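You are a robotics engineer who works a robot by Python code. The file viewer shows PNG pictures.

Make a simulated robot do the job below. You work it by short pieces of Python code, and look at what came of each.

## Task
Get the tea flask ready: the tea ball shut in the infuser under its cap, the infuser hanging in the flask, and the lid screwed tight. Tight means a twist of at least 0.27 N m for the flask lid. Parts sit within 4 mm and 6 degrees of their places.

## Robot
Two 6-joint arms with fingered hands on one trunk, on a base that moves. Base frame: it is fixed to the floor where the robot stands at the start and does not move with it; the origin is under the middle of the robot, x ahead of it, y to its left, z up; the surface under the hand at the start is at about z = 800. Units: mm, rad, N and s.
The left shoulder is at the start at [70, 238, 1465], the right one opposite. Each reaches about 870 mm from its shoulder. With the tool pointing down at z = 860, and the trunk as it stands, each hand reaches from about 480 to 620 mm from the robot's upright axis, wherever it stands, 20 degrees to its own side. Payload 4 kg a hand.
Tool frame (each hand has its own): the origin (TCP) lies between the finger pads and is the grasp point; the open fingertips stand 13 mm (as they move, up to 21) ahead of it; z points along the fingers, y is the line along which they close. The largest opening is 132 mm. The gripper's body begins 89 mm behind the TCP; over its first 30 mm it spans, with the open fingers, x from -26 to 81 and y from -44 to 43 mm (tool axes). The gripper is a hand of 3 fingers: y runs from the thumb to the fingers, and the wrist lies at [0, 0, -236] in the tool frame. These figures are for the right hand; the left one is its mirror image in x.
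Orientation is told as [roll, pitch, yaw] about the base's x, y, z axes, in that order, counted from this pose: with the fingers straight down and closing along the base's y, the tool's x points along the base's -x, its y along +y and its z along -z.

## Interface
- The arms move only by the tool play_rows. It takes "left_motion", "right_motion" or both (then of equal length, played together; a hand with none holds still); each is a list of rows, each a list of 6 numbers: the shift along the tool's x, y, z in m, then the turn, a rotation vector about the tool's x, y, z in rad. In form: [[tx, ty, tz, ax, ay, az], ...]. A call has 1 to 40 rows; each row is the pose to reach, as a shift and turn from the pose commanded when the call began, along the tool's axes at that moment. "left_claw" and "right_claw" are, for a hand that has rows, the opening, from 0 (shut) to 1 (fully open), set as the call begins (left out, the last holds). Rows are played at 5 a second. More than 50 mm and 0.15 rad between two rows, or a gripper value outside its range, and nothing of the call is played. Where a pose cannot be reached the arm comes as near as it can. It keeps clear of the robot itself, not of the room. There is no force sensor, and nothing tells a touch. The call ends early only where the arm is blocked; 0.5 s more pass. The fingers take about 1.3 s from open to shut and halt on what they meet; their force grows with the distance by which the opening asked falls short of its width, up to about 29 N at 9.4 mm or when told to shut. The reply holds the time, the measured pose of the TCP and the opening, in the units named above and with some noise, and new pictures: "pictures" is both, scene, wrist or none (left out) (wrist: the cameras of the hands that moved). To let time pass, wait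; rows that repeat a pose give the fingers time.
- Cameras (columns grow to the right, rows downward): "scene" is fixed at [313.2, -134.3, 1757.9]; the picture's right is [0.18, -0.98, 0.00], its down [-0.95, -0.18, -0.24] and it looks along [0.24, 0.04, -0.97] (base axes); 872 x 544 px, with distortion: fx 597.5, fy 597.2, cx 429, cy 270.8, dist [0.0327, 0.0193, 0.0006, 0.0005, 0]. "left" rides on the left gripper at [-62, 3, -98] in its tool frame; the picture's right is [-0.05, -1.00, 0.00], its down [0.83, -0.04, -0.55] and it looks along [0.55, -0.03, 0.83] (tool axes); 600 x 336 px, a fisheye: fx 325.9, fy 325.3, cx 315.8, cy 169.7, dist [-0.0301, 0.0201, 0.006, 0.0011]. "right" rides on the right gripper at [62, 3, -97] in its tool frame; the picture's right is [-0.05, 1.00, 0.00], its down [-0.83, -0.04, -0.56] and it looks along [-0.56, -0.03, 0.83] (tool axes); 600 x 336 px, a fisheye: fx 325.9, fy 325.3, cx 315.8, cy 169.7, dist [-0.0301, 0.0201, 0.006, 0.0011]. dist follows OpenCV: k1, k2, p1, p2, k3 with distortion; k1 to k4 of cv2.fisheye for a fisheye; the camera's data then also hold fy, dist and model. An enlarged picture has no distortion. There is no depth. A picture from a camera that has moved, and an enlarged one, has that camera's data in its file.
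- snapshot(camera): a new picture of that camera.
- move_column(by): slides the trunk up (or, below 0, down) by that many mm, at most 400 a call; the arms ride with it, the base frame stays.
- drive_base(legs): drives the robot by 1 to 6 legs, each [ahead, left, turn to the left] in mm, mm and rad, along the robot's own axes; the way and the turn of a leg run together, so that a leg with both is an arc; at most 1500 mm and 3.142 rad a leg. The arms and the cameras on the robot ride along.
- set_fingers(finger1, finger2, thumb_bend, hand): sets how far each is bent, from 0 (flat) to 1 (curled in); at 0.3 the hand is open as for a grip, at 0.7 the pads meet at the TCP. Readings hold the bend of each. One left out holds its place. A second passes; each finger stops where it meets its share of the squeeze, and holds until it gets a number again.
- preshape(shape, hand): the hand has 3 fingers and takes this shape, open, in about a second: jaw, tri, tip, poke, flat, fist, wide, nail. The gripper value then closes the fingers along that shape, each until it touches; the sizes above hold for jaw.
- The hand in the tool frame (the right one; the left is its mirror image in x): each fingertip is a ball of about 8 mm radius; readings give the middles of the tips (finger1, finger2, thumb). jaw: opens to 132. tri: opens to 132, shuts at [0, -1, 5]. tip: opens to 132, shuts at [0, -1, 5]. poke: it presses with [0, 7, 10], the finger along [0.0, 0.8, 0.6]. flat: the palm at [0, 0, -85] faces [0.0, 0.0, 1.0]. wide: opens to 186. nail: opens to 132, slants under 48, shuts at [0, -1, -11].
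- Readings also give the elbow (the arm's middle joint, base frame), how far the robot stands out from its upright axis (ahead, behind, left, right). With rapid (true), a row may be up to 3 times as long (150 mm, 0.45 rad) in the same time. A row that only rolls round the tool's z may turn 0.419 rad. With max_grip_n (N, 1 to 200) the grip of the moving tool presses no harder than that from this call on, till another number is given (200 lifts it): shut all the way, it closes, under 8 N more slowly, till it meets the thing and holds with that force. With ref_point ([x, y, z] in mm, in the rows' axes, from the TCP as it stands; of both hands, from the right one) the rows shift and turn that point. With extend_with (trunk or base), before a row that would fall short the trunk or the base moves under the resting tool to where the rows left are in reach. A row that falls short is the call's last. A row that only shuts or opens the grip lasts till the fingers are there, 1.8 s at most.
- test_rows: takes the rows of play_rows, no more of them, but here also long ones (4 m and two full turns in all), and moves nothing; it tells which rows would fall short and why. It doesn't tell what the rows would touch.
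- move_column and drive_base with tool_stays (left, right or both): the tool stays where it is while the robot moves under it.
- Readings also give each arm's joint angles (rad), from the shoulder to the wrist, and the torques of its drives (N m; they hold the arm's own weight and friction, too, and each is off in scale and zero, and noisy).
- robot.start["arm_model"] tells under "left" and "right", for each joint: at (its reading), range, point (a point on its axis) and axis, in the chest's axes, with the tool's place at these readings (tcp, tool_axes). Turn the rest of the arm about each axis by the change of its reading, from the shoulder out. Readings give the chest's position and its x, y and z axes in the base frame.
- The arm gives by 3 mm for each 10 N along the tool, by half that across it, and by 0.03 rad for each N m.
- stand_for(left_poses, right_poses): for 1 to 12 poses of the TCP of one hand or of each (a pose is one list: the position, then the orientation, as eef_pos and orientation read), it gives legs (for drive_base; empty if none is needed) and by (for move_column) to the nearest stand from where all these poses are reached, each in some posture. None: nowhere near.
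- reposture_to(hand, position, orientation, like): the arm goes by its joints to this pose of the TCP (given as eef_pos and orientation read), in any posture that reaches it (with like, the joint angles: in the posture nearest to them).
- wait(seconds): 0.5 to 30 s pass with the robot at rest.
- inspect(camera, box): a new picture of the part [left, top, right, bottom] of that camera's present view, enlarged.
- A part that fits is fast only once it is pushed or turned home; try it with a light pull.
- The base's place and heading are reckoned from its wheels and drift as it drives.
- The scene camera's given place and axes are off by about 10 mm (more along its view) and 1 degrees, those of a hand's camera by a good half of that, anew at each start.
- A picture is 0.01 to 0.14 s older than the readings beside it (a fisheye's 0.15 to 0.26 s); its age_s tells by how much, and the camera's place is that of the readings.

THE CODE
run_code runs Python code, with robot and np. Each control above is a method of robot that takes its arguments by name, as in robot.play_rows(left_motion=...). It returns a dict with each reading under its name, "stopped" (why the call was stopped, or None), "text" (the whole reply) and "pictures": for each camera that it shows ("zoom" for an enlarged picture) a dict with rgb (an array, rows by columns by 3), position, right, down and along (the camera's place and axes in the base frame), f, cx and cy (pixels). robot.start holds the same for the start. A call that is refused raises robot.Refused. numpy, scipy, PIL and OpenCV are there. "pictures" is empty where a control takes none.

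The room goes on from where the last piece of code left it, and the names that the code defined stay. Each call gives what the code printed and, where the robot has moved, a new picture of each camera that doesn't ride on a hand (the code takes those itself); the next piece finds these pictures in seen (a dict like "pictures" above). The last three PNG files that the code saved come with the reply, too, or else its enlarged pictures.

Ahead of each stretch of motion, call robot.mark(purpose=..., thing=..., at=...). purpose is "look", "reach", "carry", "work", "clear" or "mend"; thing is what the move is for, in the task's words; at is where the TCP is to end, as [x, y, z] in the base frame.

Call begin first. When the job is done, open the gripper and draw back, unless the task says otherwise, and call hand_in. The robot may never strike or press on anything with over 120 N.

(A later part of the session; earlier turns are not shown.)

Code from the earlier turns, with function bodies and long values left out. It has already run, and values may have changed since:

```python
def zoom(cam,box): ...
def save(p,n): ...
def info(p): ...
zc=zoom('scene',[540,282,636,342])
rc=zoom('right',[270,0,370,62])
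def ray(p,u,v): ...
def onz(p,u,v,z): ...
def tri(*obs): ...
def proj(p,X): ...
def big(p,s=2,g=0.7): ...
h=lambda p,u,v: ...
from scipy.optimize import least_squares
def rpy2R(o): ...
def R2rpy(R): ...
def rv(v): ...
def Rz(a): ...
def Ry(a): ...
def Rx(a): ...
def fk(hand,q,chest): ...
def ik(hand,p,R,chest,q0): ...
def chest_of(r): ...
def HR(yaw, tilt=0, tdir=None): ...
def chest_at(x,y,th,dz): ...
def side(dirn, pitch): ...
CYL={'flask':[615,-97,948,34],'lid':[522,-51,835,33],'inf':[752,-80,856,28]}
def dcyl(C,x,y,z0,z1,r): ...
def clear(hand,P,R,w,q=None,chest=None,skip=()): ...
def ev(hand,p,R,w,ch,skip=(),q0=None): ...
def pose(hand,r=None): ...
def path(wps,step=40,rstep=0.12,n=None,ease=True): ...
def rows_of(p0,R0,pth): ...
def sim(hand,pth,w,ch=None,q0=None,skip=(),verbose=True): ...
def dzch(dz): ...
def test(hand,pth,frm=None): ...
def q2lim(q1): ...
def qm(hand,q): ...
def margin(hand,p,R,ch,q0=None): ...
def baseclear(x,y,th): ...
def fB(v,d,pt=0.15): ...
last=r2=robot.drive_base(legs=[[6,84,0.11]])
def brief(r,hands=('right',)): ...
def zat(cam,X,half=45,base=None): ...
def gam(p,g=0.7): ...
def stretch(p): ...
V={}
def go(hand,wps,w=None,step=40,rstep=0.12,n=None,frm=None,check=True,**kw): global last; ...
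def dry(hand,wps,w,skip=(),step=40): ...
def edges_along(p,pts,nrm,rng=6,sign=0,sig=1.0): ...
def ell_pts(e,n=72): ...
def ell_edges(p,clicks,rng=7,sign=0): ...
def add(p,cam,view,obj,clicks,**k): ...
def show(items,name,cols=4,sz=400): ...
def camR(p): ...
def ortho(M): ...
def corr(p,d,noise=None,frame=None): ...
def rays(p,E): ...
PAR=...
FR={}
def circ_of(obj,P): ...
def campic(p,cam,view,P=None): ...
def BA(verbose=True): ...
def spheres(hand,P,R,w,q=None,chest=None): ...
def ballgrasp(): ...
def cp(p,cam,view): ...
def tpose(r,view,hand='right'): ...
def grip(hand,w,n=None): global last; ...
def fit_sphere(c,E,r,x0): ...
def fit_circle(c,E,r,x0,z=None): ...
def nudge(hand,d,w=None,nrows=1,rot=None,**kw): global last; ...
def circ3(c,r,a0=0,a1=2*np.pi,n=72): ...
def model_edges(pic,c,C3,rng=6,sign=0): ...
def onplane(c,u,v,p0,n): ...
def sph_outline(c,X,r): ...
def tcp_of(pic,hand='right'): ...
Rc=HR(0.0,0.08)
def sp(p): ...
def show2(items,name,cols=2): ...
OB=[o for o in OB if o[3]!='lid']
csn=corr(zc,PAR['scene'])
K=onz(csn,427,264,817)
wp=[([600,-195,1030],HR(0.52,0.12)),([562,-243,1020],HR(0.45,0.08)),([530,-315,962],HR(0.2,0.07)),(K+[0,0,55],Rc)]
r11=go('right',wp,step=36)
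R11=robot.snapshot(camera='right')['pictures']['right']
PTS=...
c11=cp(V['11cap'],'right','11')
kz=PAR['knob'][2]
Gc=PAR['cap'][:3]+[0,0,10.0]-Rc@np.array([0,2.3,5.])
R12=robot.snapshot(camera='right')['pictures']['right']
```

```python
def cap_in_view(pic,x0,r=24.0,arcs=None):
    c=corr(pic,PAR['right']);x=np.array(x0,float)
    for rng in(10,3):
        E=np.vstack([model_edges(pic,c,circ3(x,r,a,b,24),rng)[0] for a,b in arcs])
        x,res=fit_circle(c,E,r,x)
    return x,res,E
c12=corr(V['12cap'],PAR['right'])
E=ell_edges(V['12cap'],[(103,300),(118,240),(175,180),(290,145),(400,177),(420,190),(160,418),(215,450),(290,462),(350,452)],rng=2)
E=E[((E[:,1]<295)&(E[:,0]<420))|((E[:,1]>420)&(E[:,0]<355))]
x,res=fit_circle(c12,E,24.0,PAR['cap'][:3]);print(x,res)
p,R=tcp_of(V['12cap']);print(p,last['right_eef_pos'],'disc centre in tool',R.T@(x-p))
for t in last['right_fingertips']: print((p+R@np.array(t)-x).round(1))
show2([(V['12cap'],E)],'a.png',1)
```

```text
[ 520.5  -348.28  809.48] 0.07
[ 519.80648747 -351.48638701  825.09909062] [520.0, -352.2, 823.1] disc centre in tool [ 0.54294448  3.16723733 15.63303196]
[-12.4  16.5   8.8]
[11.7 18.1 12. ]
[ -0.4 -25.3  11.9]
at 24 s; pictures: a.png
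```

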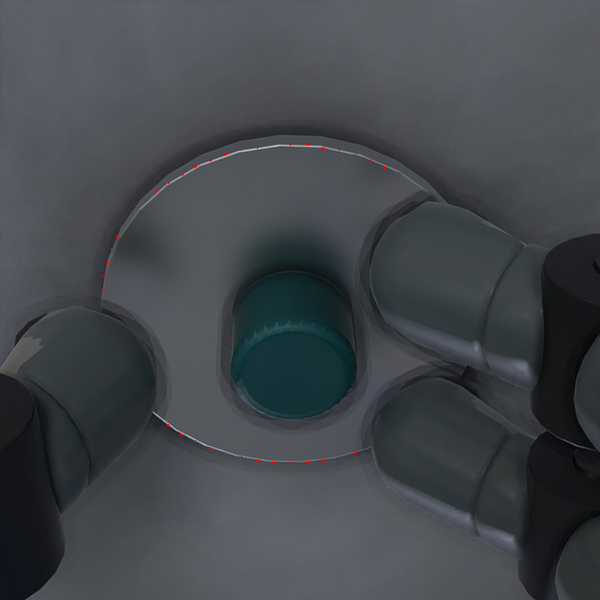

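```python
nudge('right',[0,0.6,-1.8])
r13=grip('right',0,10)
V['13cap']=zat('right',PAR['cap'][:3]+[0,0,4],34)
robot.mark(purpose='carry',thing='infuser cap',at=[520,-351,845])
r14=nudge('right',[0,0,22],nrows=3)
p,R=pose('right')
V['14cap']=zat('right',p+R@[0,2,10],34)
save(np.hstack([gam(V['13cap']),gam(V['14cap'])]),'a.png')
```

```text
t 24.6 stopped None base [113.1, 105.1, 0.169] chest [114.1, 106.8, 1465.1]
right [519.4, -351.9, 822.2] [0.001, -0.081, 0.002] w 24.8 q [-0.237, 0.691, 0.0, 1.283, 0.766, -1.035, -1.609] tq [3.27, 7.92, -0.08, 2.8, -0.01, 0.03, -0.01] tips [[12.5, 19.8, 4.5], [-12.1, 21.3, 4.6], [0.0, -22.1, 3.7]] bend [0.63, 0.62, 0.62]
t 25.3 stopped None base [113.1, 105.1, 0.169] chest [114.2, 106.8, 1465.1]
right [519.8, -351.6, 822.4] [0.002, -0.081, 0.002] w 14.0 q [-0.237, 0.691, 0.0, 1.285, 0.768, -1.037, -1.609] tq [1.91, 8.62, 0.08, 2.72, -0.12, -0.01, 0.05] tips [[12.4, 14.6, 5.7], [-12.9, 12.8, 4.7], [-0.7, -18.4, 5.0]] bend [0.66, 0.67, 0.65]
t 26.4 stopped None base [113.1, 105.1, 0.169] chest [113.6, 106.5, 1463.2]
right [519.8, -350.5, 843.3] [0.001, -0.081, 0.002] w 11.0 q [-0.284, 0.747, 0.0, 1.377, 0.796, -1.063, -1.548] tq [3.51, 8.31, -0.24, 3.38, 0.11, -0.01, -0.01] tips [[12.0, 9.1, 4.8], [-11.8, 7.7, 4.9], [0.7, -19.8, 5.1]] bend [0.69, 0.7, 0.64]
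at 26 s; pictures: scene, a.png
```

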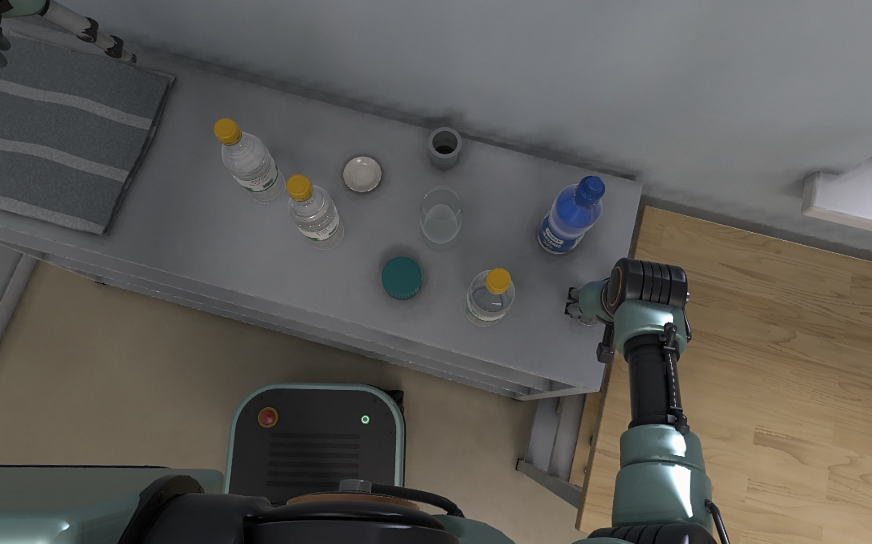

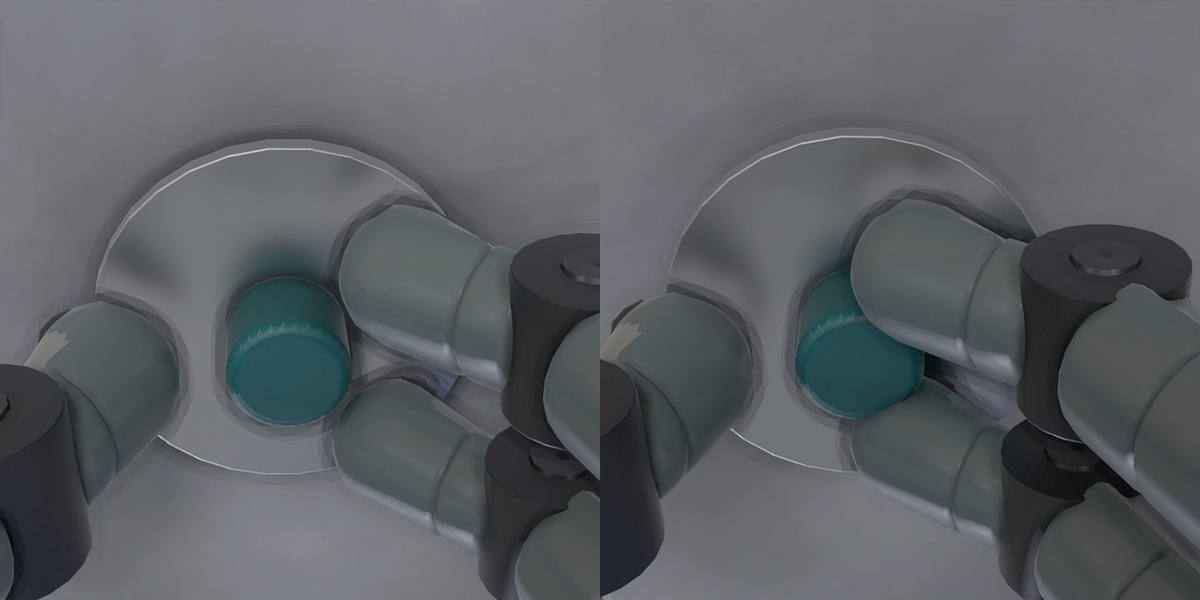

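```python
def fit_circle6(c,E,r,x0,extra=None):
    o,D=rays(c,E)
    def f(x):
        n=rv([x[3],x[4],0])@[0,0,1.];X=o+D*(((x[:3]-o)@n)/(D@n))[:,None];e=np.linalg.norm(X-x[:3],axis=1)-r
        if extra is not None:
            oo,dd=rays(c,extra[0]);e=np.r_[e,2*np.cross(x[:3]+n*extra[1]-oo,dd[0])]
        return e
    s=least_squares(f,np.r_[x0,0,0],loss='soft_l1',f_scale=0.15);return s.x,round(float(np.median(np.abs(s.fun))),2)
pic=V['14cap'];c14=corr(pic,PAR['right'])
E=ell_edges(pic,[(67,288),(85,222),(145,165),(255,137),(350,160),(415,207),(132,430),(180,457),(250,470)],rng=2)
E=E[((E[:,1]<290)&(E[:,0]<420))|((E[:,1]>428)&(E[:,0]<252))]
p,R=tcp_of(pic)
x,res=fit_circle6(c14,E,24.0,p+R@[0,0,14],((260,372),11.5));print(x,res,'tool',R.T@(x[:3]-p))
for t in last['right_fingertips']: print((p+R@np.array(t)-x[:3]).round(1))
pts=np.vstack([sph_outline(c14,p+R@np.array(t),8) for t in last['right_fingertips']])
now=zat('right',p+R@[0,2,10],34)
show2([(pic,np.vstack([E,pts])),(now,[])],'a.png',2)
save(gam(zat('scene',p,50)),'b.png')
```

```text
[ 519.61192294 -350.80793434  832.12378484   -0.00738673   -0.07930793] 0.05 tool [ 0.27536082  1.95576073 13.48069517]
[-12.4   7.1   7.7]
[11.3  5.7  9.5]
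[ -1.1 -21.8   8.3]
at 26 s; pictures: a.png, b.png
```

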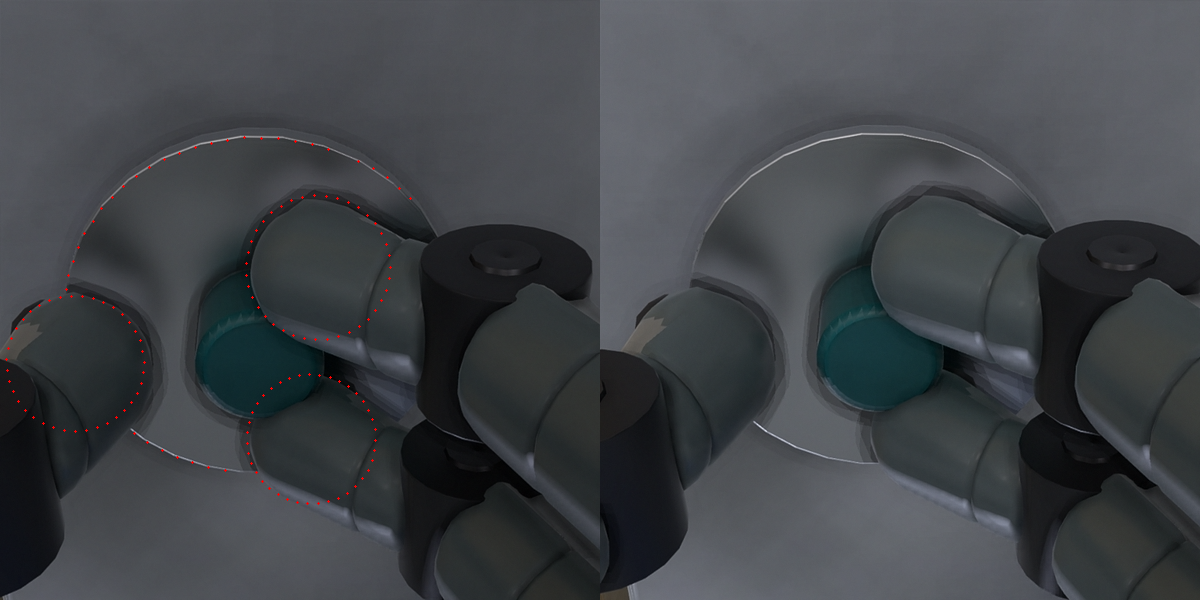

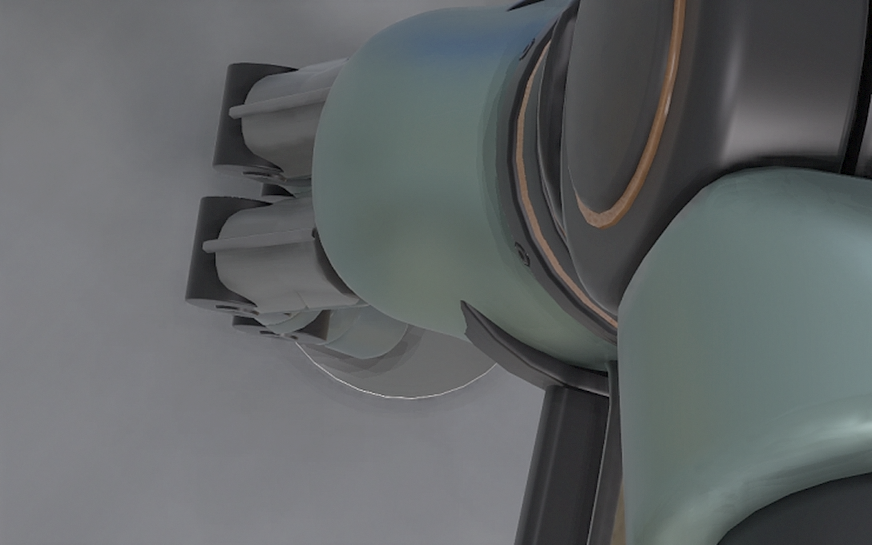

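```python
robot.mark(purpose='carry',thing='infuser cap',at=[520,-351,845])
r15=grip('right',0,16)
p,R=pose('right')
V['15cap']=zat('right',p+R@[0,2,10],34)
save(gam(V['15cap']),'a.png')
```

```text
t 26.9 stopped None base [113.1, 105.1, 0.169] chest [113.6, 106.6, 1463.3]
right [519.9, -350.3, 843.2] [0.001, -0.081, 0.002] w 11.4 q [-0.284, 0.745, 0.0, 1.375, 0.796, -1.063, -1.548] tq [3.48, 8.47, -0.06, 3.1, -0.01, 0.03, 0.0] tips [[11.9, 8.5, 3.6], [-12.7, 5.4, 4.5], [0.7, -19.8, 5.1]] bend [0.7, 0.71, 0.64]
at 27 s; pictures: scene, a.png
```

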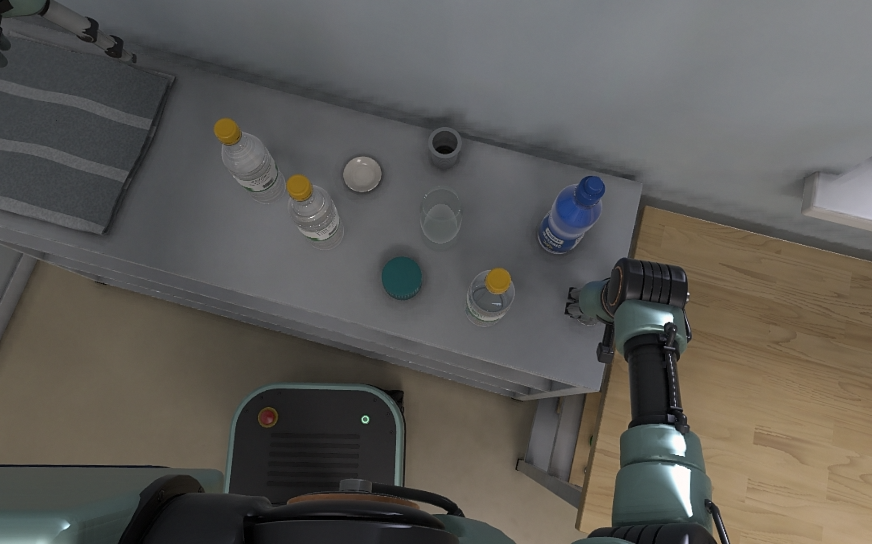

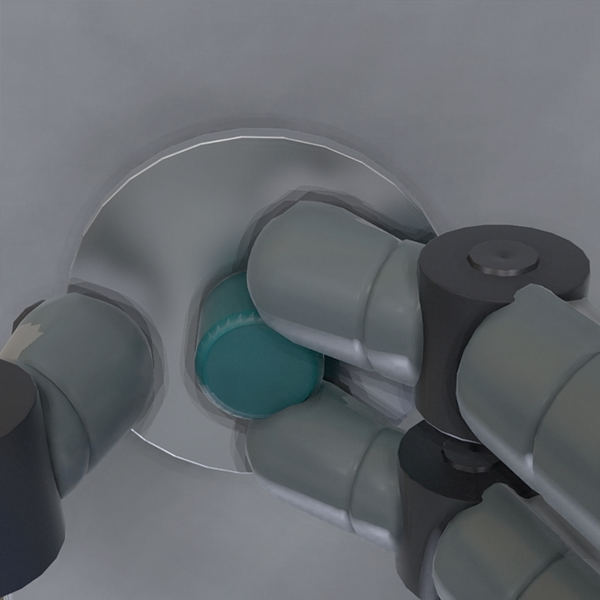

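```python
r16=grip('right',0,5)
p,R=pose('right')
V['16cap']=zat('right',p+R@[0,2,10],34)
V['16th']=zat('right',p+R@[0,-24,10],14)
save(np.hstack([gam(V['16cap']),gam(V['16th'])]),'a.png')
```

```text
t 27.6 stopped None base [113.1, 105.1, 0.169] chest [113.7, 106.5, 1463.3]
right [519.9, -350.2, 843.1] [0.001, -0.081, 0.002] w 10.8 q [-0.284, 0.745, 0.0, 1.375, 0.796, -1.063, -1.548] tq [2.9, 8.88, -0.01, 3.38, 0.02, -0.02, 0.02] tips [[11.7, 9.2, 5.0], [-12.7, 5.4, 4.5], [0.7, -19.8, 5.1]] bend [0.7, 0.71, 0.64]
at 28 s; pictures: scene, a.png
```

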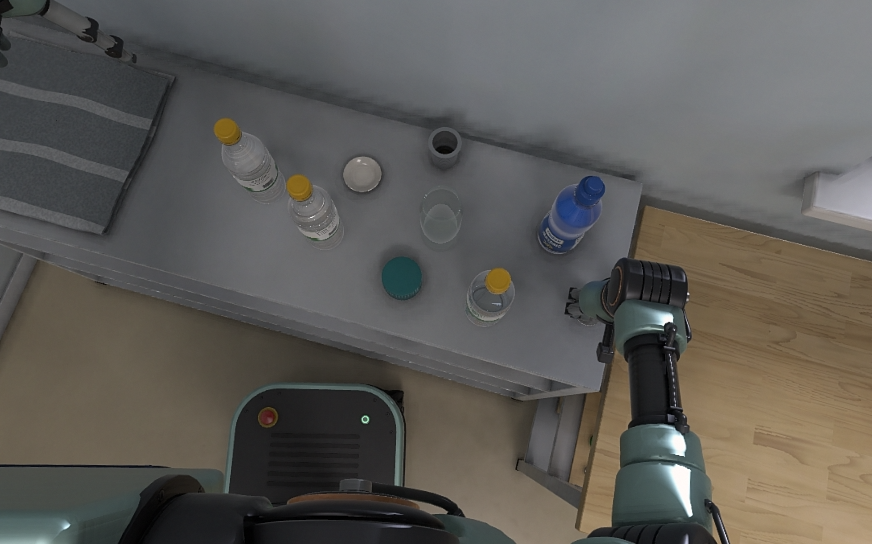

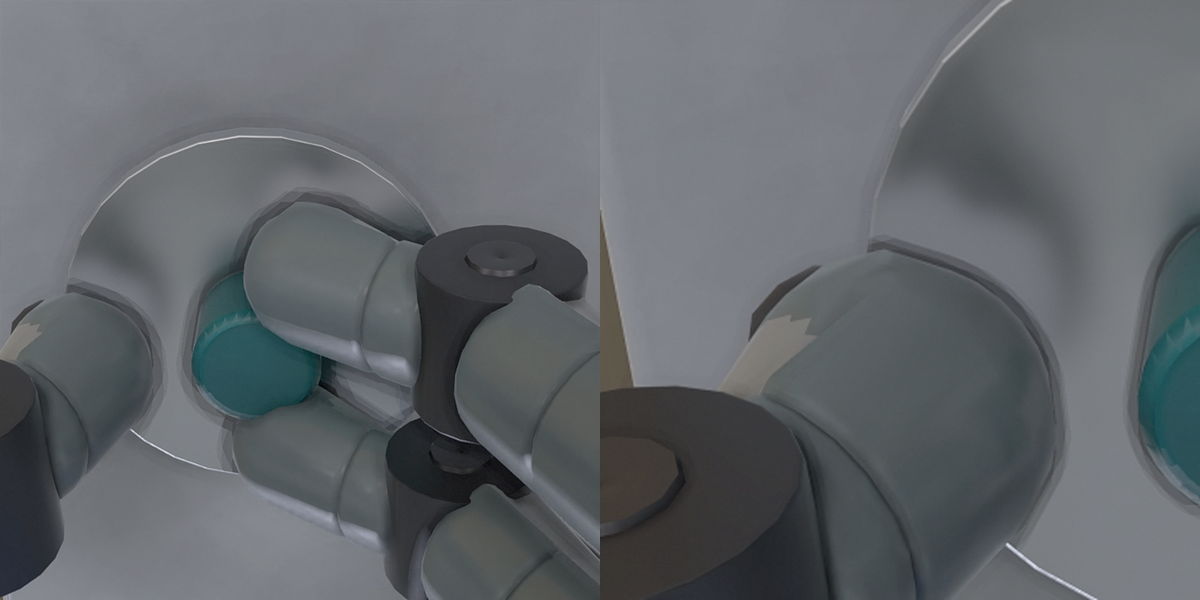

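```python
robot.mark(purpose='mend',thing='infuser cap',at=[520,-351,824])
nudge('right',[0,0,-19.5],nrows=3)
r17=grip('right',26)
p,R=pose('right')
V['17cap']=zat('right',p+R@[0,2,10],34)
save(gam(V['17cap']),'a.png')
```

```text
t 28.7 stopped None base [113.1, 105.1, 0.169] chest [113.9, 106.6, 1463.3]
right [519.3, -352.5, 823.9] [-0.003, -0.08, 0.002] w 12.2 q [-0.241, 0.691, 0.0, 1.295, 0.754, -1.04, -1.597] tq [2.99, 9.0, -0.24, 3.98, -0.01, 0.05, 0.02] tips [[11.7, 9.2, 5.0], [-11.7, 6.7, 3.5], [-0.3, -20.8, 4.6]] bend [0.69, 0.71, 0.64]
t 29.8 stopped None base [113.1, 105.1, 0.169] chest [113.7, 106.6, 1463.3]
right [519.3, -352.5, 824.2] [-0.004, -0.08, 0.002] w 24.3 q [-0.241, 0.693, 0.0, 1.297, 0.754, -1.04, -1.595] tq [3.12, 8.9, -0.24, 3.31, 0.05, 0.01, 0.03] tips [[12.5, 20.2, 5.9], [-11.9, 19.4, 5.3], [-0.1, -21.6, 4.9]] bend [0.63, 0.63, 0.63]
at 30 s; pictures: scene, a.png
```

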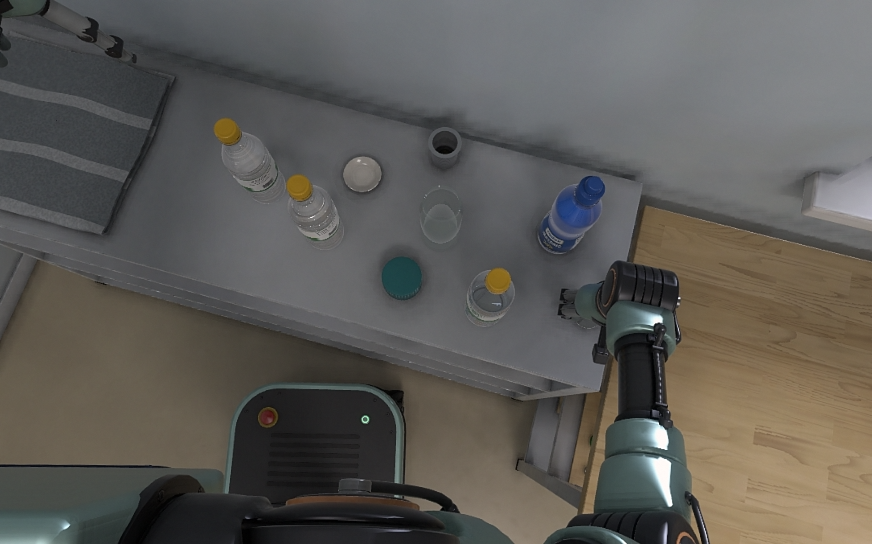

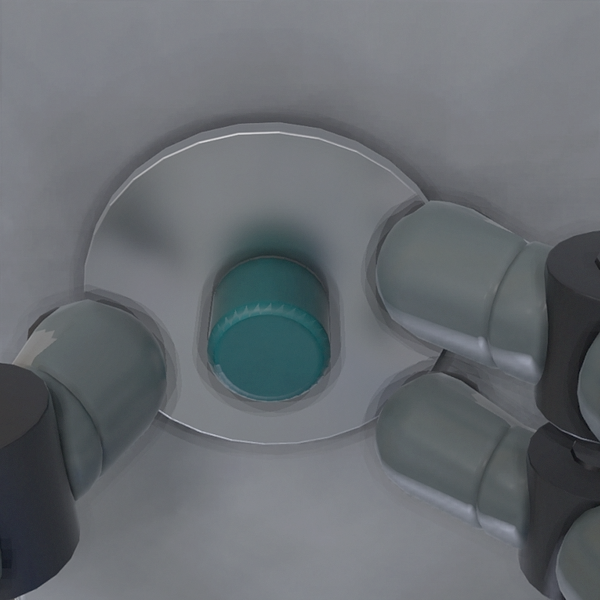

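```python
pic=V['17cap'];c17=corr(pic,PAR['right']);p,R=tcp_of(pic)
E=ell_edges(pic,[(85,285),(98,222),(160,160),(275,132),(370,160),(420,197),(165,415),(215,435),(280,443),(350,432)],rng=2)
E=E[((E[:,1]<285)&(E[:,0]<420))|((E[:,1]>418)&(E[:,0]<360))]
x,res=fit_circle6(c17,E,24.0,p+R@[0,0,15],((269,355),11.5));ct=R.T@(x[:3]-p);print(x,res,'tool',ct)
dy=ct[1]-(-21.6+16.8)
d1=R@[ct[0]-0.4,dy,0];d1[2]=0;dz=-(ct[2]-14.3);print(d1,dz)
rows=[[*(R.T@d1/1000),0,0,0],[*(R.T@(d1+[0,0,dz])/1000),0,0,0]]
last=robot.play_rows(right_motion=np.array(rows).tolist());brief(last)
r18=grip('right',0,8)
p,R=pose('right')
V['18cap']=zat('right',p+R@[0,0,10],34)
save(gam(V['18cap']),'a.png')
```

```text
[ 519.88671153 -352.60883487  807.92951843    0.39524746   -3.12250589] 0.04 tool [ 2.04006304 -1.79806564 16.26136496]
[-1.64403734  2.9963812   0.        ] -1.961364960322662
t 30.7 stopped None base [113.1, 105.1, 0.169] chest [113.6, 106.7, 1463.3]
right [520.3, -349.3, 822.0] [-0.004, -0.08, 0.002] w 24.6 q [-0.244, 0.686, 0.0, 1.299, 0.747, -1.038, -1.592] tq [2.5, 8.86, -0.16, 3.77, -0.01, -0.04, 0.04] tips [[11.6, 20.6, 5.4], [-12.2, 21.2, 4.6], [-0.1, -21.6, 4.9]] bend [0.62, 0.62, 0.63]
t 31.6 stopped None base [113.1, 105.1, 0.169] chest [113.7, 106.6, 1463.2]
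right [520.0, -349.4, 821.9] [-0.004, -0.08, 0.002] w 17.6 q [-0.244, 0.686, 0.0, 1.299, 0.747, -1.038, -1.592] tq [2.98, 8.12, -0.18, 3.67, -0.01, 0.08, 0.02] tips [[11.6, 20.6, 5.4], [-13.2, 10.0, 4.9], [0.2, -19.1, 4.4]] bend [0.62, 0.69, 0.64]
at 32 s; pictures: scene, a.png
```

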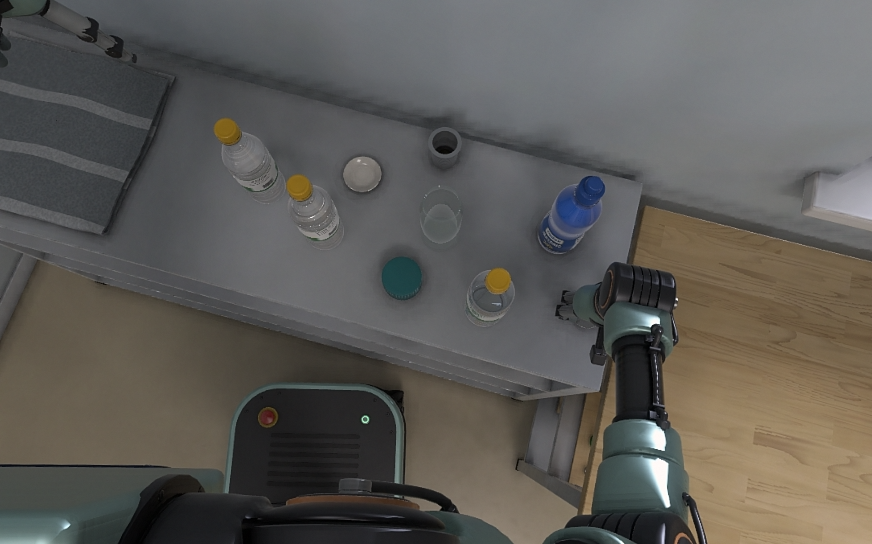

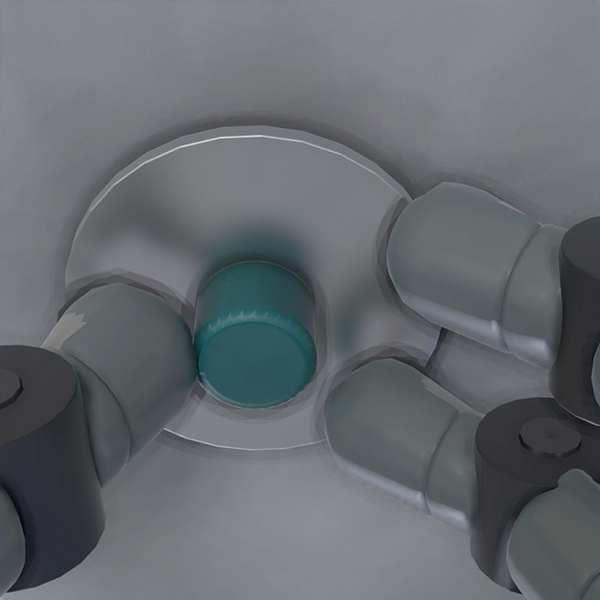

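```python
r19=nudge('right',[0,0,1.3],w=0,nrows=2,max_grip_n=8)
p,R=pose('right')
V['19cap']=zat('right',p+R@[0,0,10],34)
save(gam(V['19cap']),'a.png')
```

```text
t 32.5 stopped None base [113.1, 105.1, 0.169] chest [113.7, 106.6, 1463.3]
right [519.3, -348.3, 823.4] [-0.004, -0.08, 0.002] w 13.0 q [-0.248, 0.688, 0.0, 1.307, 0.747, -1.04, -1.587] tq [2.86, 9.18, -0.11, 3.68, 0.08, 0.01, 0.04] tips [[11.6, 16.1, 4.6], [-12.3, 6.9, 4.8], [0.0, -16.0, 3.7]] bend [0.65, 0.71, 0.65]
at 32 s; pictures: scene, a.png
```

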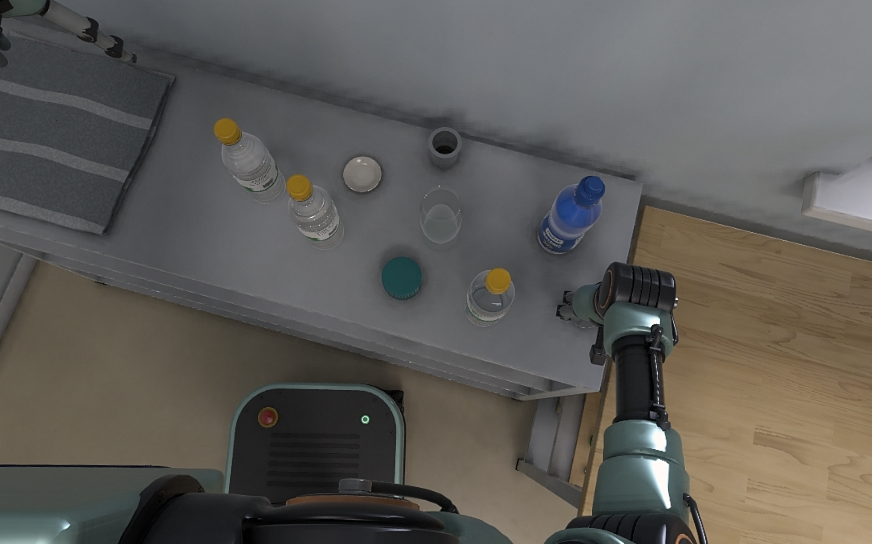

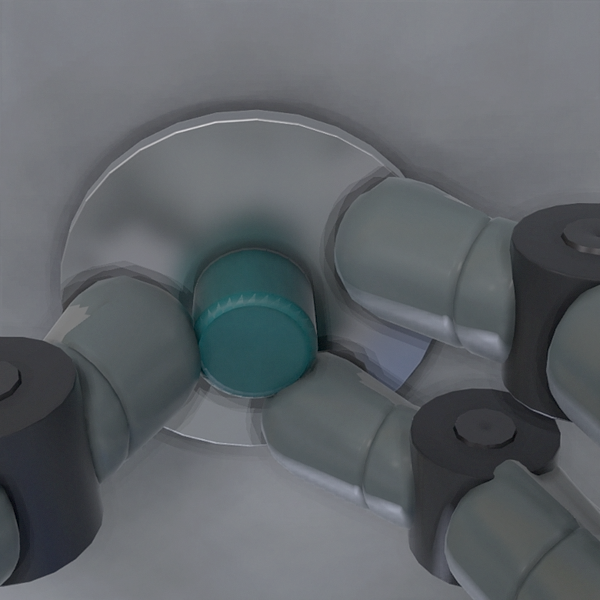

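```python
robot.mark(purpose='carry',thing='infuser cap',at=[520,-349,850])
r20=nudge('right',[0,0,26],nrows=3)
p,R=pose('right')
V['20cap']=zat('right',p+R@[0,0,10],34)
save(gam(V['20cap']),'a.png')
```

```text
t 33.6 stopped None base [113.1, 105.1, 0.169] chest [113.6, 106.5, 1463.3]
right [518.5, -350.1, 850.2] [-0.004, -0.08, 0.002] w 9.7 q [-0.305, 0.759, 0.0, 1.417, 0.789, -1.073, -1.515] tq [3.28, 8.83, -0.05, 3.14, 0.1, 0.06, 0.01] tips [[12.0, 13.0, 3.8], [-11.4, 6.2, 6.1], [0.4, -14.8, 4.5]] bend [0.68, 0.71, 0.66]
at 34 s; pictures: scene, a.png
```

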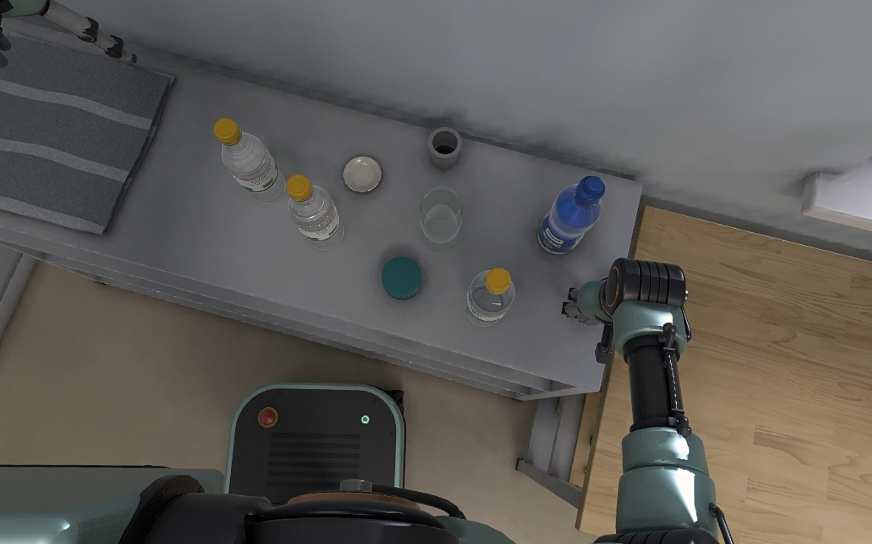

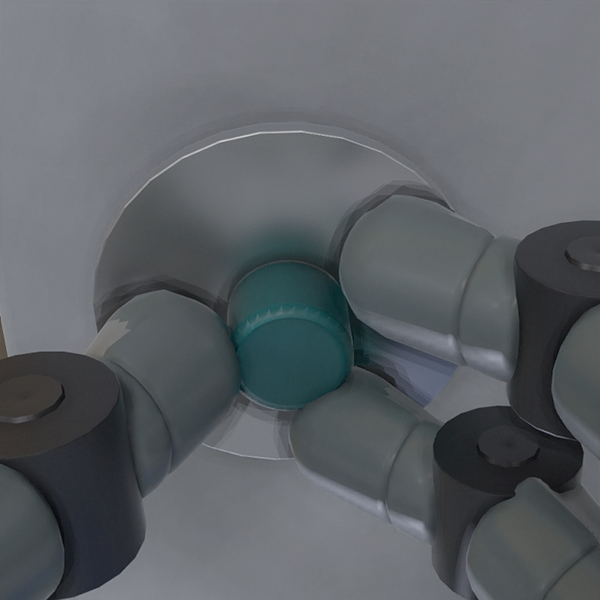

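```python
def fit_circle6(c,E,r,x0,extra=None,t0=(0,0)):
    o,D=rays(c,E)
    def f(x):
        n=rv([x[3],x[4],0])@[0,0,1.];X=o+D*(((x[:3]-o)@n)/(D@n))[:,None];e=np.linalg.norm(X-x[:3],axis=1)-r
        if extra is not None:
            oo,dd=rays(c,extra[0]);e=np.r_[e,2*np.cross(x[:3]+n*extra[1]-oo,dd[0])]
        return e
    s=least_squares(f,np.r_[x0,t0],loss='soft_l1',f_scale=0.15,bounds=([-np.inf]*3+[-.5,-.5],[np.inf]*3+[.5,.5]),x_scale=[1,1,1,.05,.05]);return s.x,round(float(np.median(np.abs(s.fun))),2)
pic=V['20cap'];c20=corr(pic,PAR['right']);p,R=tcp_of(pic)
E=np.array([(95,310),(97,275),(105,245),(122,212),(150,181),(185,158),(225,141),(262,133),(300,132),(340,139),(380,155),(415,178),(445,207),(205,446),(235,455),(265,459),(288,459)],float)
E,_=edges_along(pic,E,(E-[282,295])/np.linalg.norm(E-[282,295],axis=1)[:,None],1.5)
x,res=fit_circle6(c20,E,24.0,p+R@[0,0,15],((292,362),11.5));ct=R.T@(x[:3]-p);nt=R.T@(rv([x[3],x[4],0])@[0,0,1.]);print(x,res,'tool',ct,nt)
x2,res=fit_circle6(c20,E,24.0,p+R@[0,0,15]);print(x2,res)
n=rv([x[3],x[4],0]);show2([(pic,np.vstack([proj(c20,(circ3([0,0,0],24)@n.T)+x[:3]),proj(c20,(circ3([0,0,11.5],6.2)@n.T)+x[:3])]))],'a.png',1)
```

```text
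[ 519.43878861 -350.19131355  835.65260622   -0.09211616   -0.05652609] 0.06 tool [-0.3368719  -1.31594555 16.38631792] [-0.02462732  0.08801653 -0.99581453]
[ 519.3879263  -350.1693025   835.80777986   -0.07299634   -0.05822343] 0.03
at 34 s; pictures: a.png
```

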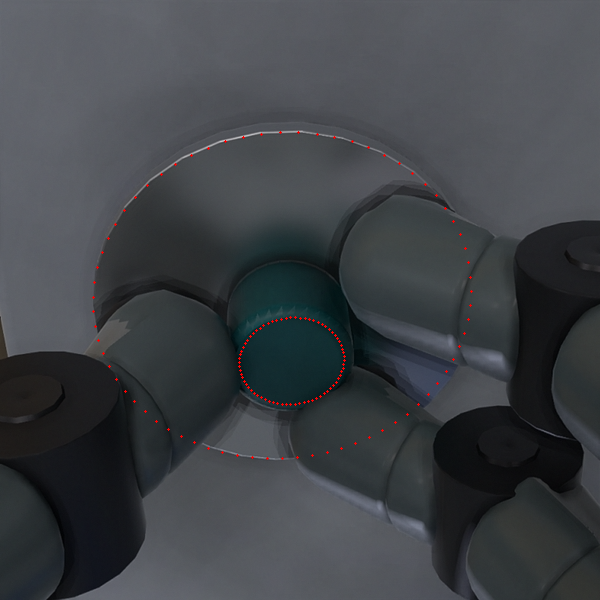

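```python
def level(nt,yaw):
    R=HR(yaw);n=R@nt;a=np.cross(n,[0,0,1.]);return rv(a/np.linalg.norm(a)*np.arcsin(np.linalg.norm(a)))@R
nt=np.array([-0.025,0.08,-1]);nt/=np.linalg.norm(nt)
Rp=level(nt,-0.22);print(R2rpy(Rp))
CYL['inf']=[743,-78.5,859,28];WP=np.array([800.,-81,0])
Hc=PAR['inf'][:3]+[0,0,2+20]-Rp@ct;print(Hc)
wp=[([520,-347,890],HR(0,0.08)),([530,-315,962],HR(0.2,0.07)),([562,-243,1020],HR(0.4,0.08)),([600,-195,1030],HR(0.4,0.12)),([675,-135,1012],HR(0.15,0.13)),(Hc+[-8,-4,50],HR(-0.15,0.08)),(Hc,Rp)]
dry('right',wp+[(Hc-[0,0,20],Rp)],10)
```

```text
[ 0.07982999 -0.02491523 -0.22099507]
[742.30732419 -78.33399294 897.68013131]
0 [ 519 -350  864] [-0.31  0.79  1.45  0.82 -1.09 -1.49] err 0.0 [('table', 50), ('blue', 60)]
1 [ 520 -347  893] [-0.37  0.88  1.55  0.87 -1.11 -1.42] err 0.0 [('blue', 60), ('b3', 67)]
2 [ 524 -334  930] [-0.42  0.99  1.68  0.94 -1.14 -1.41] err 0.0 [('b3', 56), ('blue', 59)]
3 [ 530 -314  963] [-0.43  1.07  1.79  0.99 -1.19 -1.4 ] err 0.0 [('b3', 48), ('blue', 53)]
4 [ 540 -288  991] [-0.38  1.09  1.87  0.99 -1.27 -1.41] err 0.0 [('b3', 33), ('blue', 46)]
5 [ 554 -259 1013] [-0.27  1.    1.93  0.94 -1.43 -1.46] err 0.0 [('b3', 28), ('blue', 40)]
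6 [ 573 -227 1025] [-0.14  0.83  1.94  0.82 -1.59 -1.53] err 0.0 [('blue', 29), ('b3', 33)]
7 [ 598 -197 1030] [-0.02  0.66  1.91  0.69 -1.7  -1.59] err 0.0 [('blue', 34), ('b3', 55)]
8 [ 627 -171 1027] [ 0.1   0.49  1.82  0.52 -1.77 -1.59] err 0.0 [('blue', 49), ('flask', 65)]
9 [ 658 -148 1018] [ 0.21  0.35  1.71  0.37 -1.78 -1.56] err 0.0 [('flask', 53), ('blue', 71)]
10 [ 687 -125 1006] [ 0.3   0.24  1.56  0.24 -1.75 -1.51] err 0.0 [('flask', 48), ('wall', 66)]
11 [ 711 -102  985] [ 0.4   0.16  1.38  0.14 -1.68 -1.43] err 0.0 [('wall', 41), ('flask', 55)]
12 [731 -85 957] [ 0.48  0.11  1.17  0.07 -1.57 -1.33] err 0.0 [('wall', 19), ('flask', 74)]
13 [740 -79 921] [ 0.56  0.11  0.93  0.12 -1.44 -1.28] err 0.0 [('wall', 6), ('inf', 48)]
14 [742 -78 891] [ 0.62  0.11  0.73  0.17 -1.31 -1.29] err 0.0 [('wall', 1), ('inf', 18)]
15 [742 -78 878] [ 0.65  0.11  0.63  0.16 -1.25 -1.3 ] err 0.0 [('wall', 1), ('inf', 4)]
every row is in reach
at 34 s; pictures: scene
```

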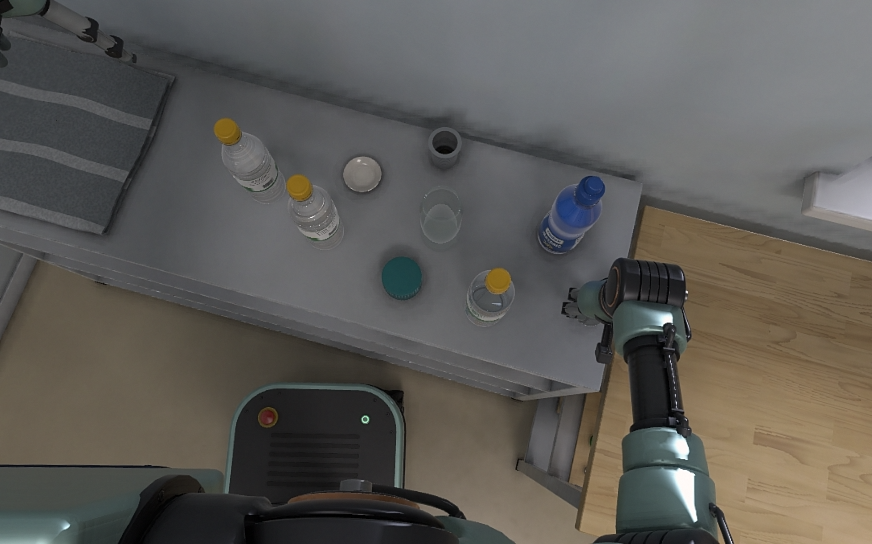

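```python
Rp=Rz(-0.09)@Ry(-0.025)@Rz(0.09)@level(nt,-0.22)
Hc=PAR['inf'][:3]+[0,0,2+20]-Rp@ct
wp[-1]=(Hc,Rp)
robot.mark(purpose='carry',thing='infuser cap',at=(Hc-[0,0,20]).tolist())
r21=go('right',wp,step=32)
print(Hc)
R21=robot.snapshot(camera='right')['pictures']['right']
V['21']=zat('right',PAR['inf'][:3]+[0,0,5],40,R21)
save(gam(V['21']),'a.png')
```

```text
t 38.0 stopped None base [113.1, 105.1, 0.169] chest [116.8, 106.9, 1463.4]
right [742.3, -77.2, 898.4] [0.083, -0.053, -0.223] w 0.1 q [0.552, 0.115, 0.0, 0.876, 0.164, -1.354, -1.267] tq [14.7, 1.19, -0.08, 5.88, 0.16, -0.04, -0.02] tips [[12.1, 4.6, 4.0], [-11.9, 3.5, 5.0], [-0.8, -3.6, 2.6]] bend [0.72, 0.72, 0.7]
[741.89861938 -78.29710987 897.65651906]
at 38 s; pictures: scene, a.png
```

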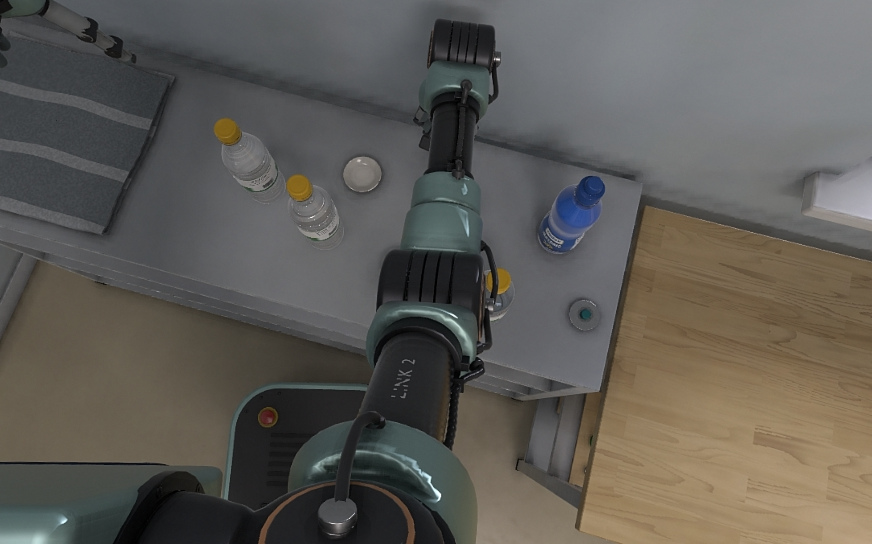

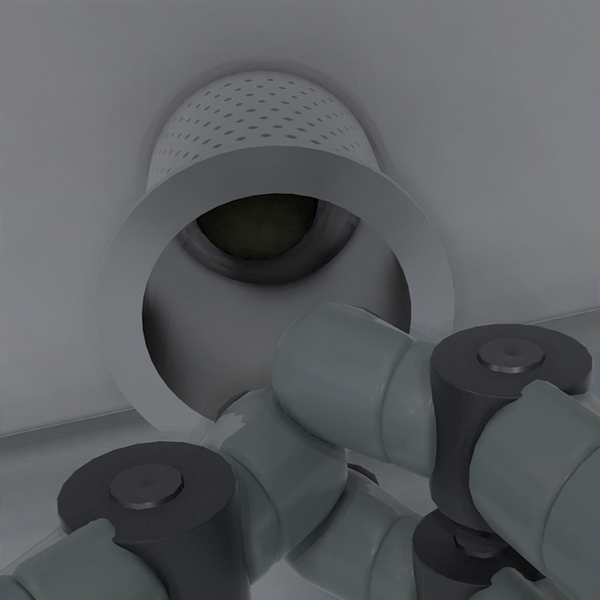

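```python
zc2=zoom('scene',[540,282,636,342])
save(gam(zc2),'a.png')
c=corr(zc2,PAR['scene'])
pic=zc2
g=pic['rgb'].astype(float);m=(g[...,1]-g[...,0]>18)
ys,xs=np.nonzero(m);g0=zc['rgb'].astype(float);m0=(g0[...,1]-g0[...,0]>18);y0,x0_=np.nonzero(m0)
sh=onz(c,xs.mean(),ys.mean(),814)-onz(corr(zc,PAR['scene']),x0_.mean(),y0.mean(),814);print(sh,m.sum(),m0.sum())
CAP=np.array([520.5,-348.8,808.5])+sh;print(CAP)
Rc=HR(0.0,0.02)
Gc=CAP-Rc@np.array([0,3.2,13.4]);print(Gc)
wp=[(Hc+[-8,-4,50],HR(-0.15,0.08)),([675,-135,1012],HR(0.15,0.13)),([600,-195,1030],HR(0.4,0.12)),([562,-243,1020],HR(0.4,0.08)),([528,-315,962],HR(0.2,0.06)),(Gc+[0,0,70],Rc),(Gc+[0,0,6],Rc)]
dry('right',wp,24)
```

```text
[-4.32300209  0.50937206  0.        ] 6096 6120
[ 516.17699791 -348.29062794  808.5       ]
[ 515.90901578 -351.49062794  821.89732009]
0 [741 -78 911] [ 0.54  0.11  0.93  0.14 -1.4  -1.27] err 0.0 [('wall', 7), ('inf', 38)]
1 [736 -81 938] [ 0.51  0.1   1.08  0.08 -1.51 -1.28] err 0.0 [('wall', 13), ('inf', 65)]
2 [723 -91 969] [ 0.44  0.12  1.28  0.1  -1.62 -1.37] err 0.0 [('wall', 28), ('flask', 67)]
3 [ 703 -110  993] [ 0.35  0.19  1.46  0.17 -1.71 -1.46] err 0.0 [('wall', 49), ('flask', 51)]
4 [ 679 -132 1010] [ 0.26  0.28  1.62  0.28 -1.76 -1.52] err 0.0 [('flask', 47), ('wall', 75)]
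5 [ 651 -154 1021] [ 0.17  0.39  1.75  0.4  -1.78 -1.57] err 0.0 [('flask', 53), ('blue', 62)]
6 [ 622 -176 1028] [ 0.07  0.52  1.85  0.55 -1.76 -1.58] err 0.0 [('blue', 43), ('flask', 65)]
7 [ 595 -201 1030] [-0.04  0.69  1.92  0.71 -1.68 -1.58] err 0.0 [('blue', 31), ('b3', 51)]
8 [ 571 -229 1024] [-0.16  0.85  1.95  0.84 -1.57 -1.52] err 0.0 [('blue', 28), ('b3', 29)]
9 [ 553 -259 1013] [-0.29  1.01  1.93  0.94 -1.41 -1.45] err 0.0 [('b3', 25), ('blue', 37)]
10 [ 540 -286  992] [-0.39  1.1   1.88  1.   -1.27 -1.4 ] err 0.0 [('b3', 29), ('blue', 48)]
11 [ 529 -311  967] [-0.44  1.09  1.81  1.   -1.19 -1.39] err 0.0 [('b3', 44), ('blue', 55)]
12 [ 522 -333  938] [-0.42  1.02  1.7   0.97 -1.17 -1.41] err 0.0 [('b3', 53), ('blue', 61)]
13 [ 517 -350  905] [-0.37  0.92  1.57  0.92 -1.17 -1.44] err 0.0 [('blue', 63), ('b3', 67)]
14 [ 516 -351  869] [-0.29  0.8   1.44  0.83 -1.17 -1.51] err 0.0 [('table', 56), ('blue', 57)]
15 [ 516 -351  841] [-0.23  0.72  1.33  0.78 -1.14 -1.58] err 0.0 [('table', 28), ('blue', 47)]
16 [ 516 -351  828] [-0.2   0.69  1.27  0.75 -1.12 -1.61] err 0.0 [('table', 15), ('blue', 46)]
every row is in reach
at 38 s; pictures: scene, a.png
```

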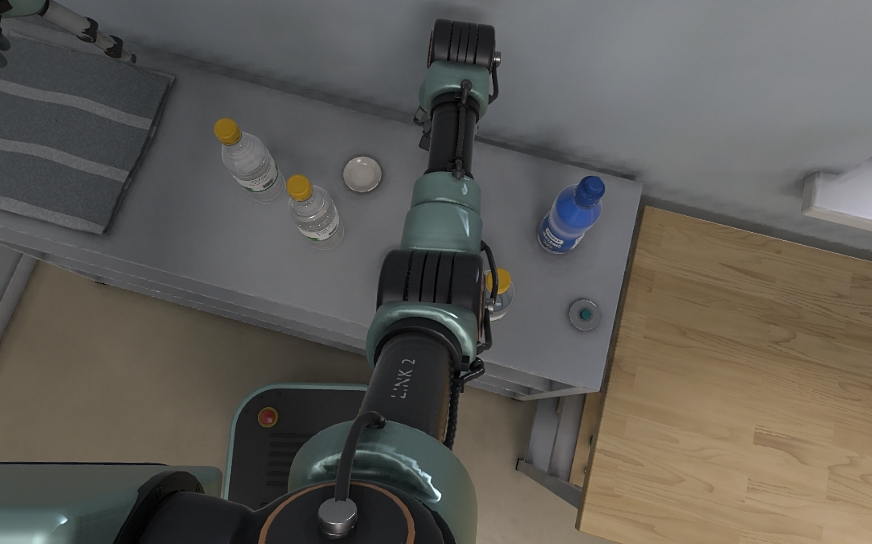

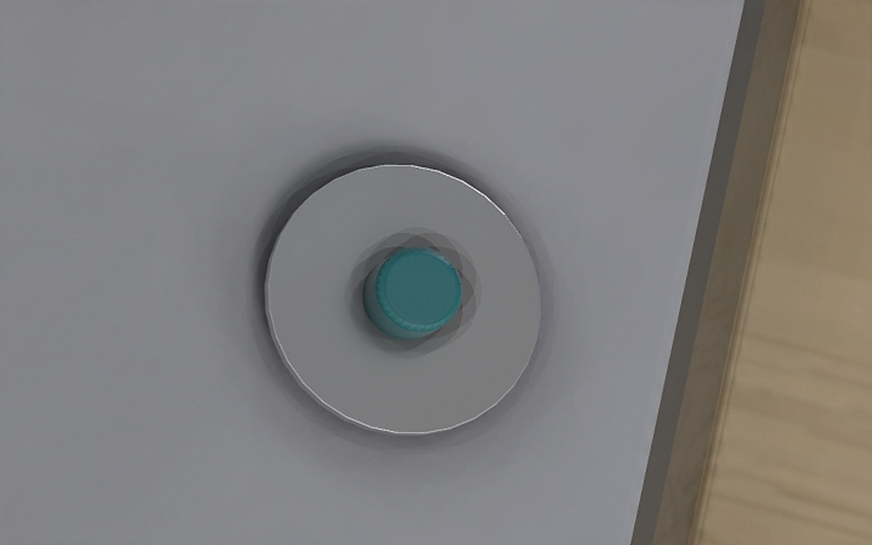

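```python
# keep the close view of the infuser for the fit
Ei=ell_edges(V['21'],[(142,322),(160,255),(205,211),(280,194),(345,208),(392,250),(411,310),(155,372),(205,418)],rng=2)
Ei=Ei[((Ei[:,1]<325))|((Ei[:,0]<205))];Ei=Ei[~((Ei[:,0]>230)&(Ei[:,0]<400)&(Ei[:,1]>295))]
OB.append((V['21'],'right','21','inf_in',Ei))
robot.mark(purpose='mend',thing='infuser cap',at=Gc.tolist())
wp[-1]=(Gc+[0,0,5],Rc)
r22=go('right',wp,w=25.5,step=36)
p,R=pose('right')
V['22cap']=zat('right',CAP+[0,0,4],34)
save(gam(V['22cap']),'a.png')
```

```text
t 42.1 stopped None base [113.1, 105.1, 0.169] chest [114.1, 107.0, 1463.0]
right [514.3, -351.0, 826.8] [0.002, -0.022, -0.002] w 25.2 q [-0.209, 0.688, 0.0, 1.276, 0.756, -1.115, -1.607] tq [3.0, 8.92, -0.1, 3.82, -0.07, 0.02, 0.07] tips [[11.8, 19.2, 4.8], [-10.7, 20.9, 5.1], [-0.1, -21.4, 3.4]] bend [0.62, 0.62, 0.62]
at 42 s; pictures: scene, a.png
```

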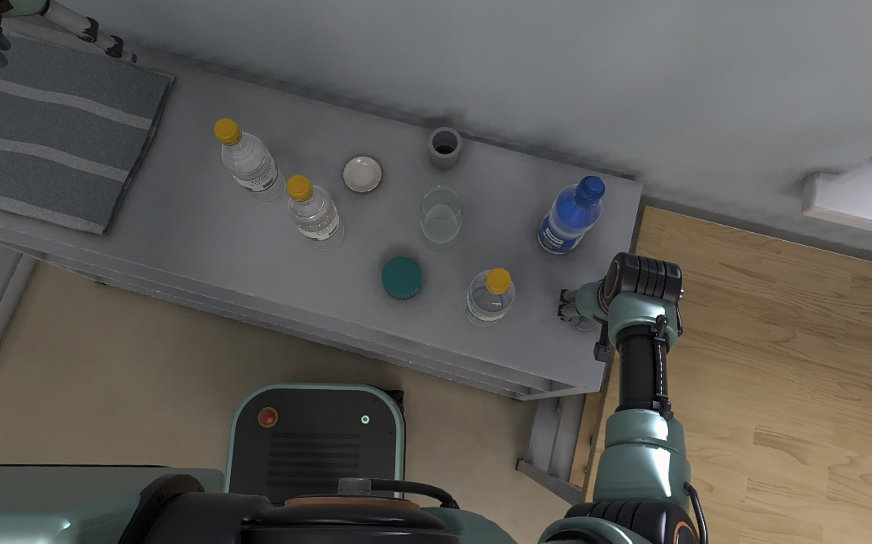

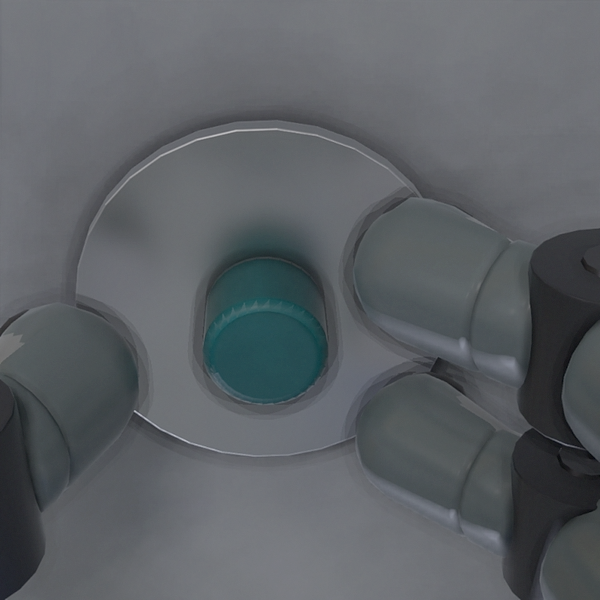

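```python
def refine(pic,pts,ctr,rng=1.5):
    E=np.array(pts,float);d=E-np.array(ctr,float);return edges_along(pic,E,d/np.linalg.norm(d,axis=1)[:,None],rng)[0]
def cap_tool(pic,pts,knob):
    c=corr(pic,PAR['right']);p,R=tcp_of(pic);E=refine(pic,pts,np.mean(pts,0)*0+[knob[0],knob[1]-60])
    x,res=fit_circle6(c,E,24.0,p+R@[0,0,15],(knob,11.5));ct=R.T@(x[:3]-p);nt=R.T@(rv([x[3],x[4],0])@[0,0,1.])
    print('cap',x[:3].round(1),'tilt',x[3:].round(3),'res',res,'tool',ct.round(2),nt.round(3));return x,ct,nt
x,ct,nt=cap_tool(V['22cap'],[(76,295),(82,250),(103,206),(145,164),(190,141),(235,130),(275,129),(320,136),(365,155),(405,186),(137,414),(175,440),(220,453),(265,457),(310,452),(350,438)],(266,357))
d=R@(ct-np.array([0.2,3.0,13.3]));print(d)
```

```text
cap [ 515.5 -350.   806.9] tilt [-0.012 -0.009] res 0.08 tool [-0.04  2.1  19.14] [-0.013  0.013 -1.   ]
[ 0.36580239 -0.89381192 -5.8360508 ]
at 42 s; pictures: none, as the robot has not moved
```

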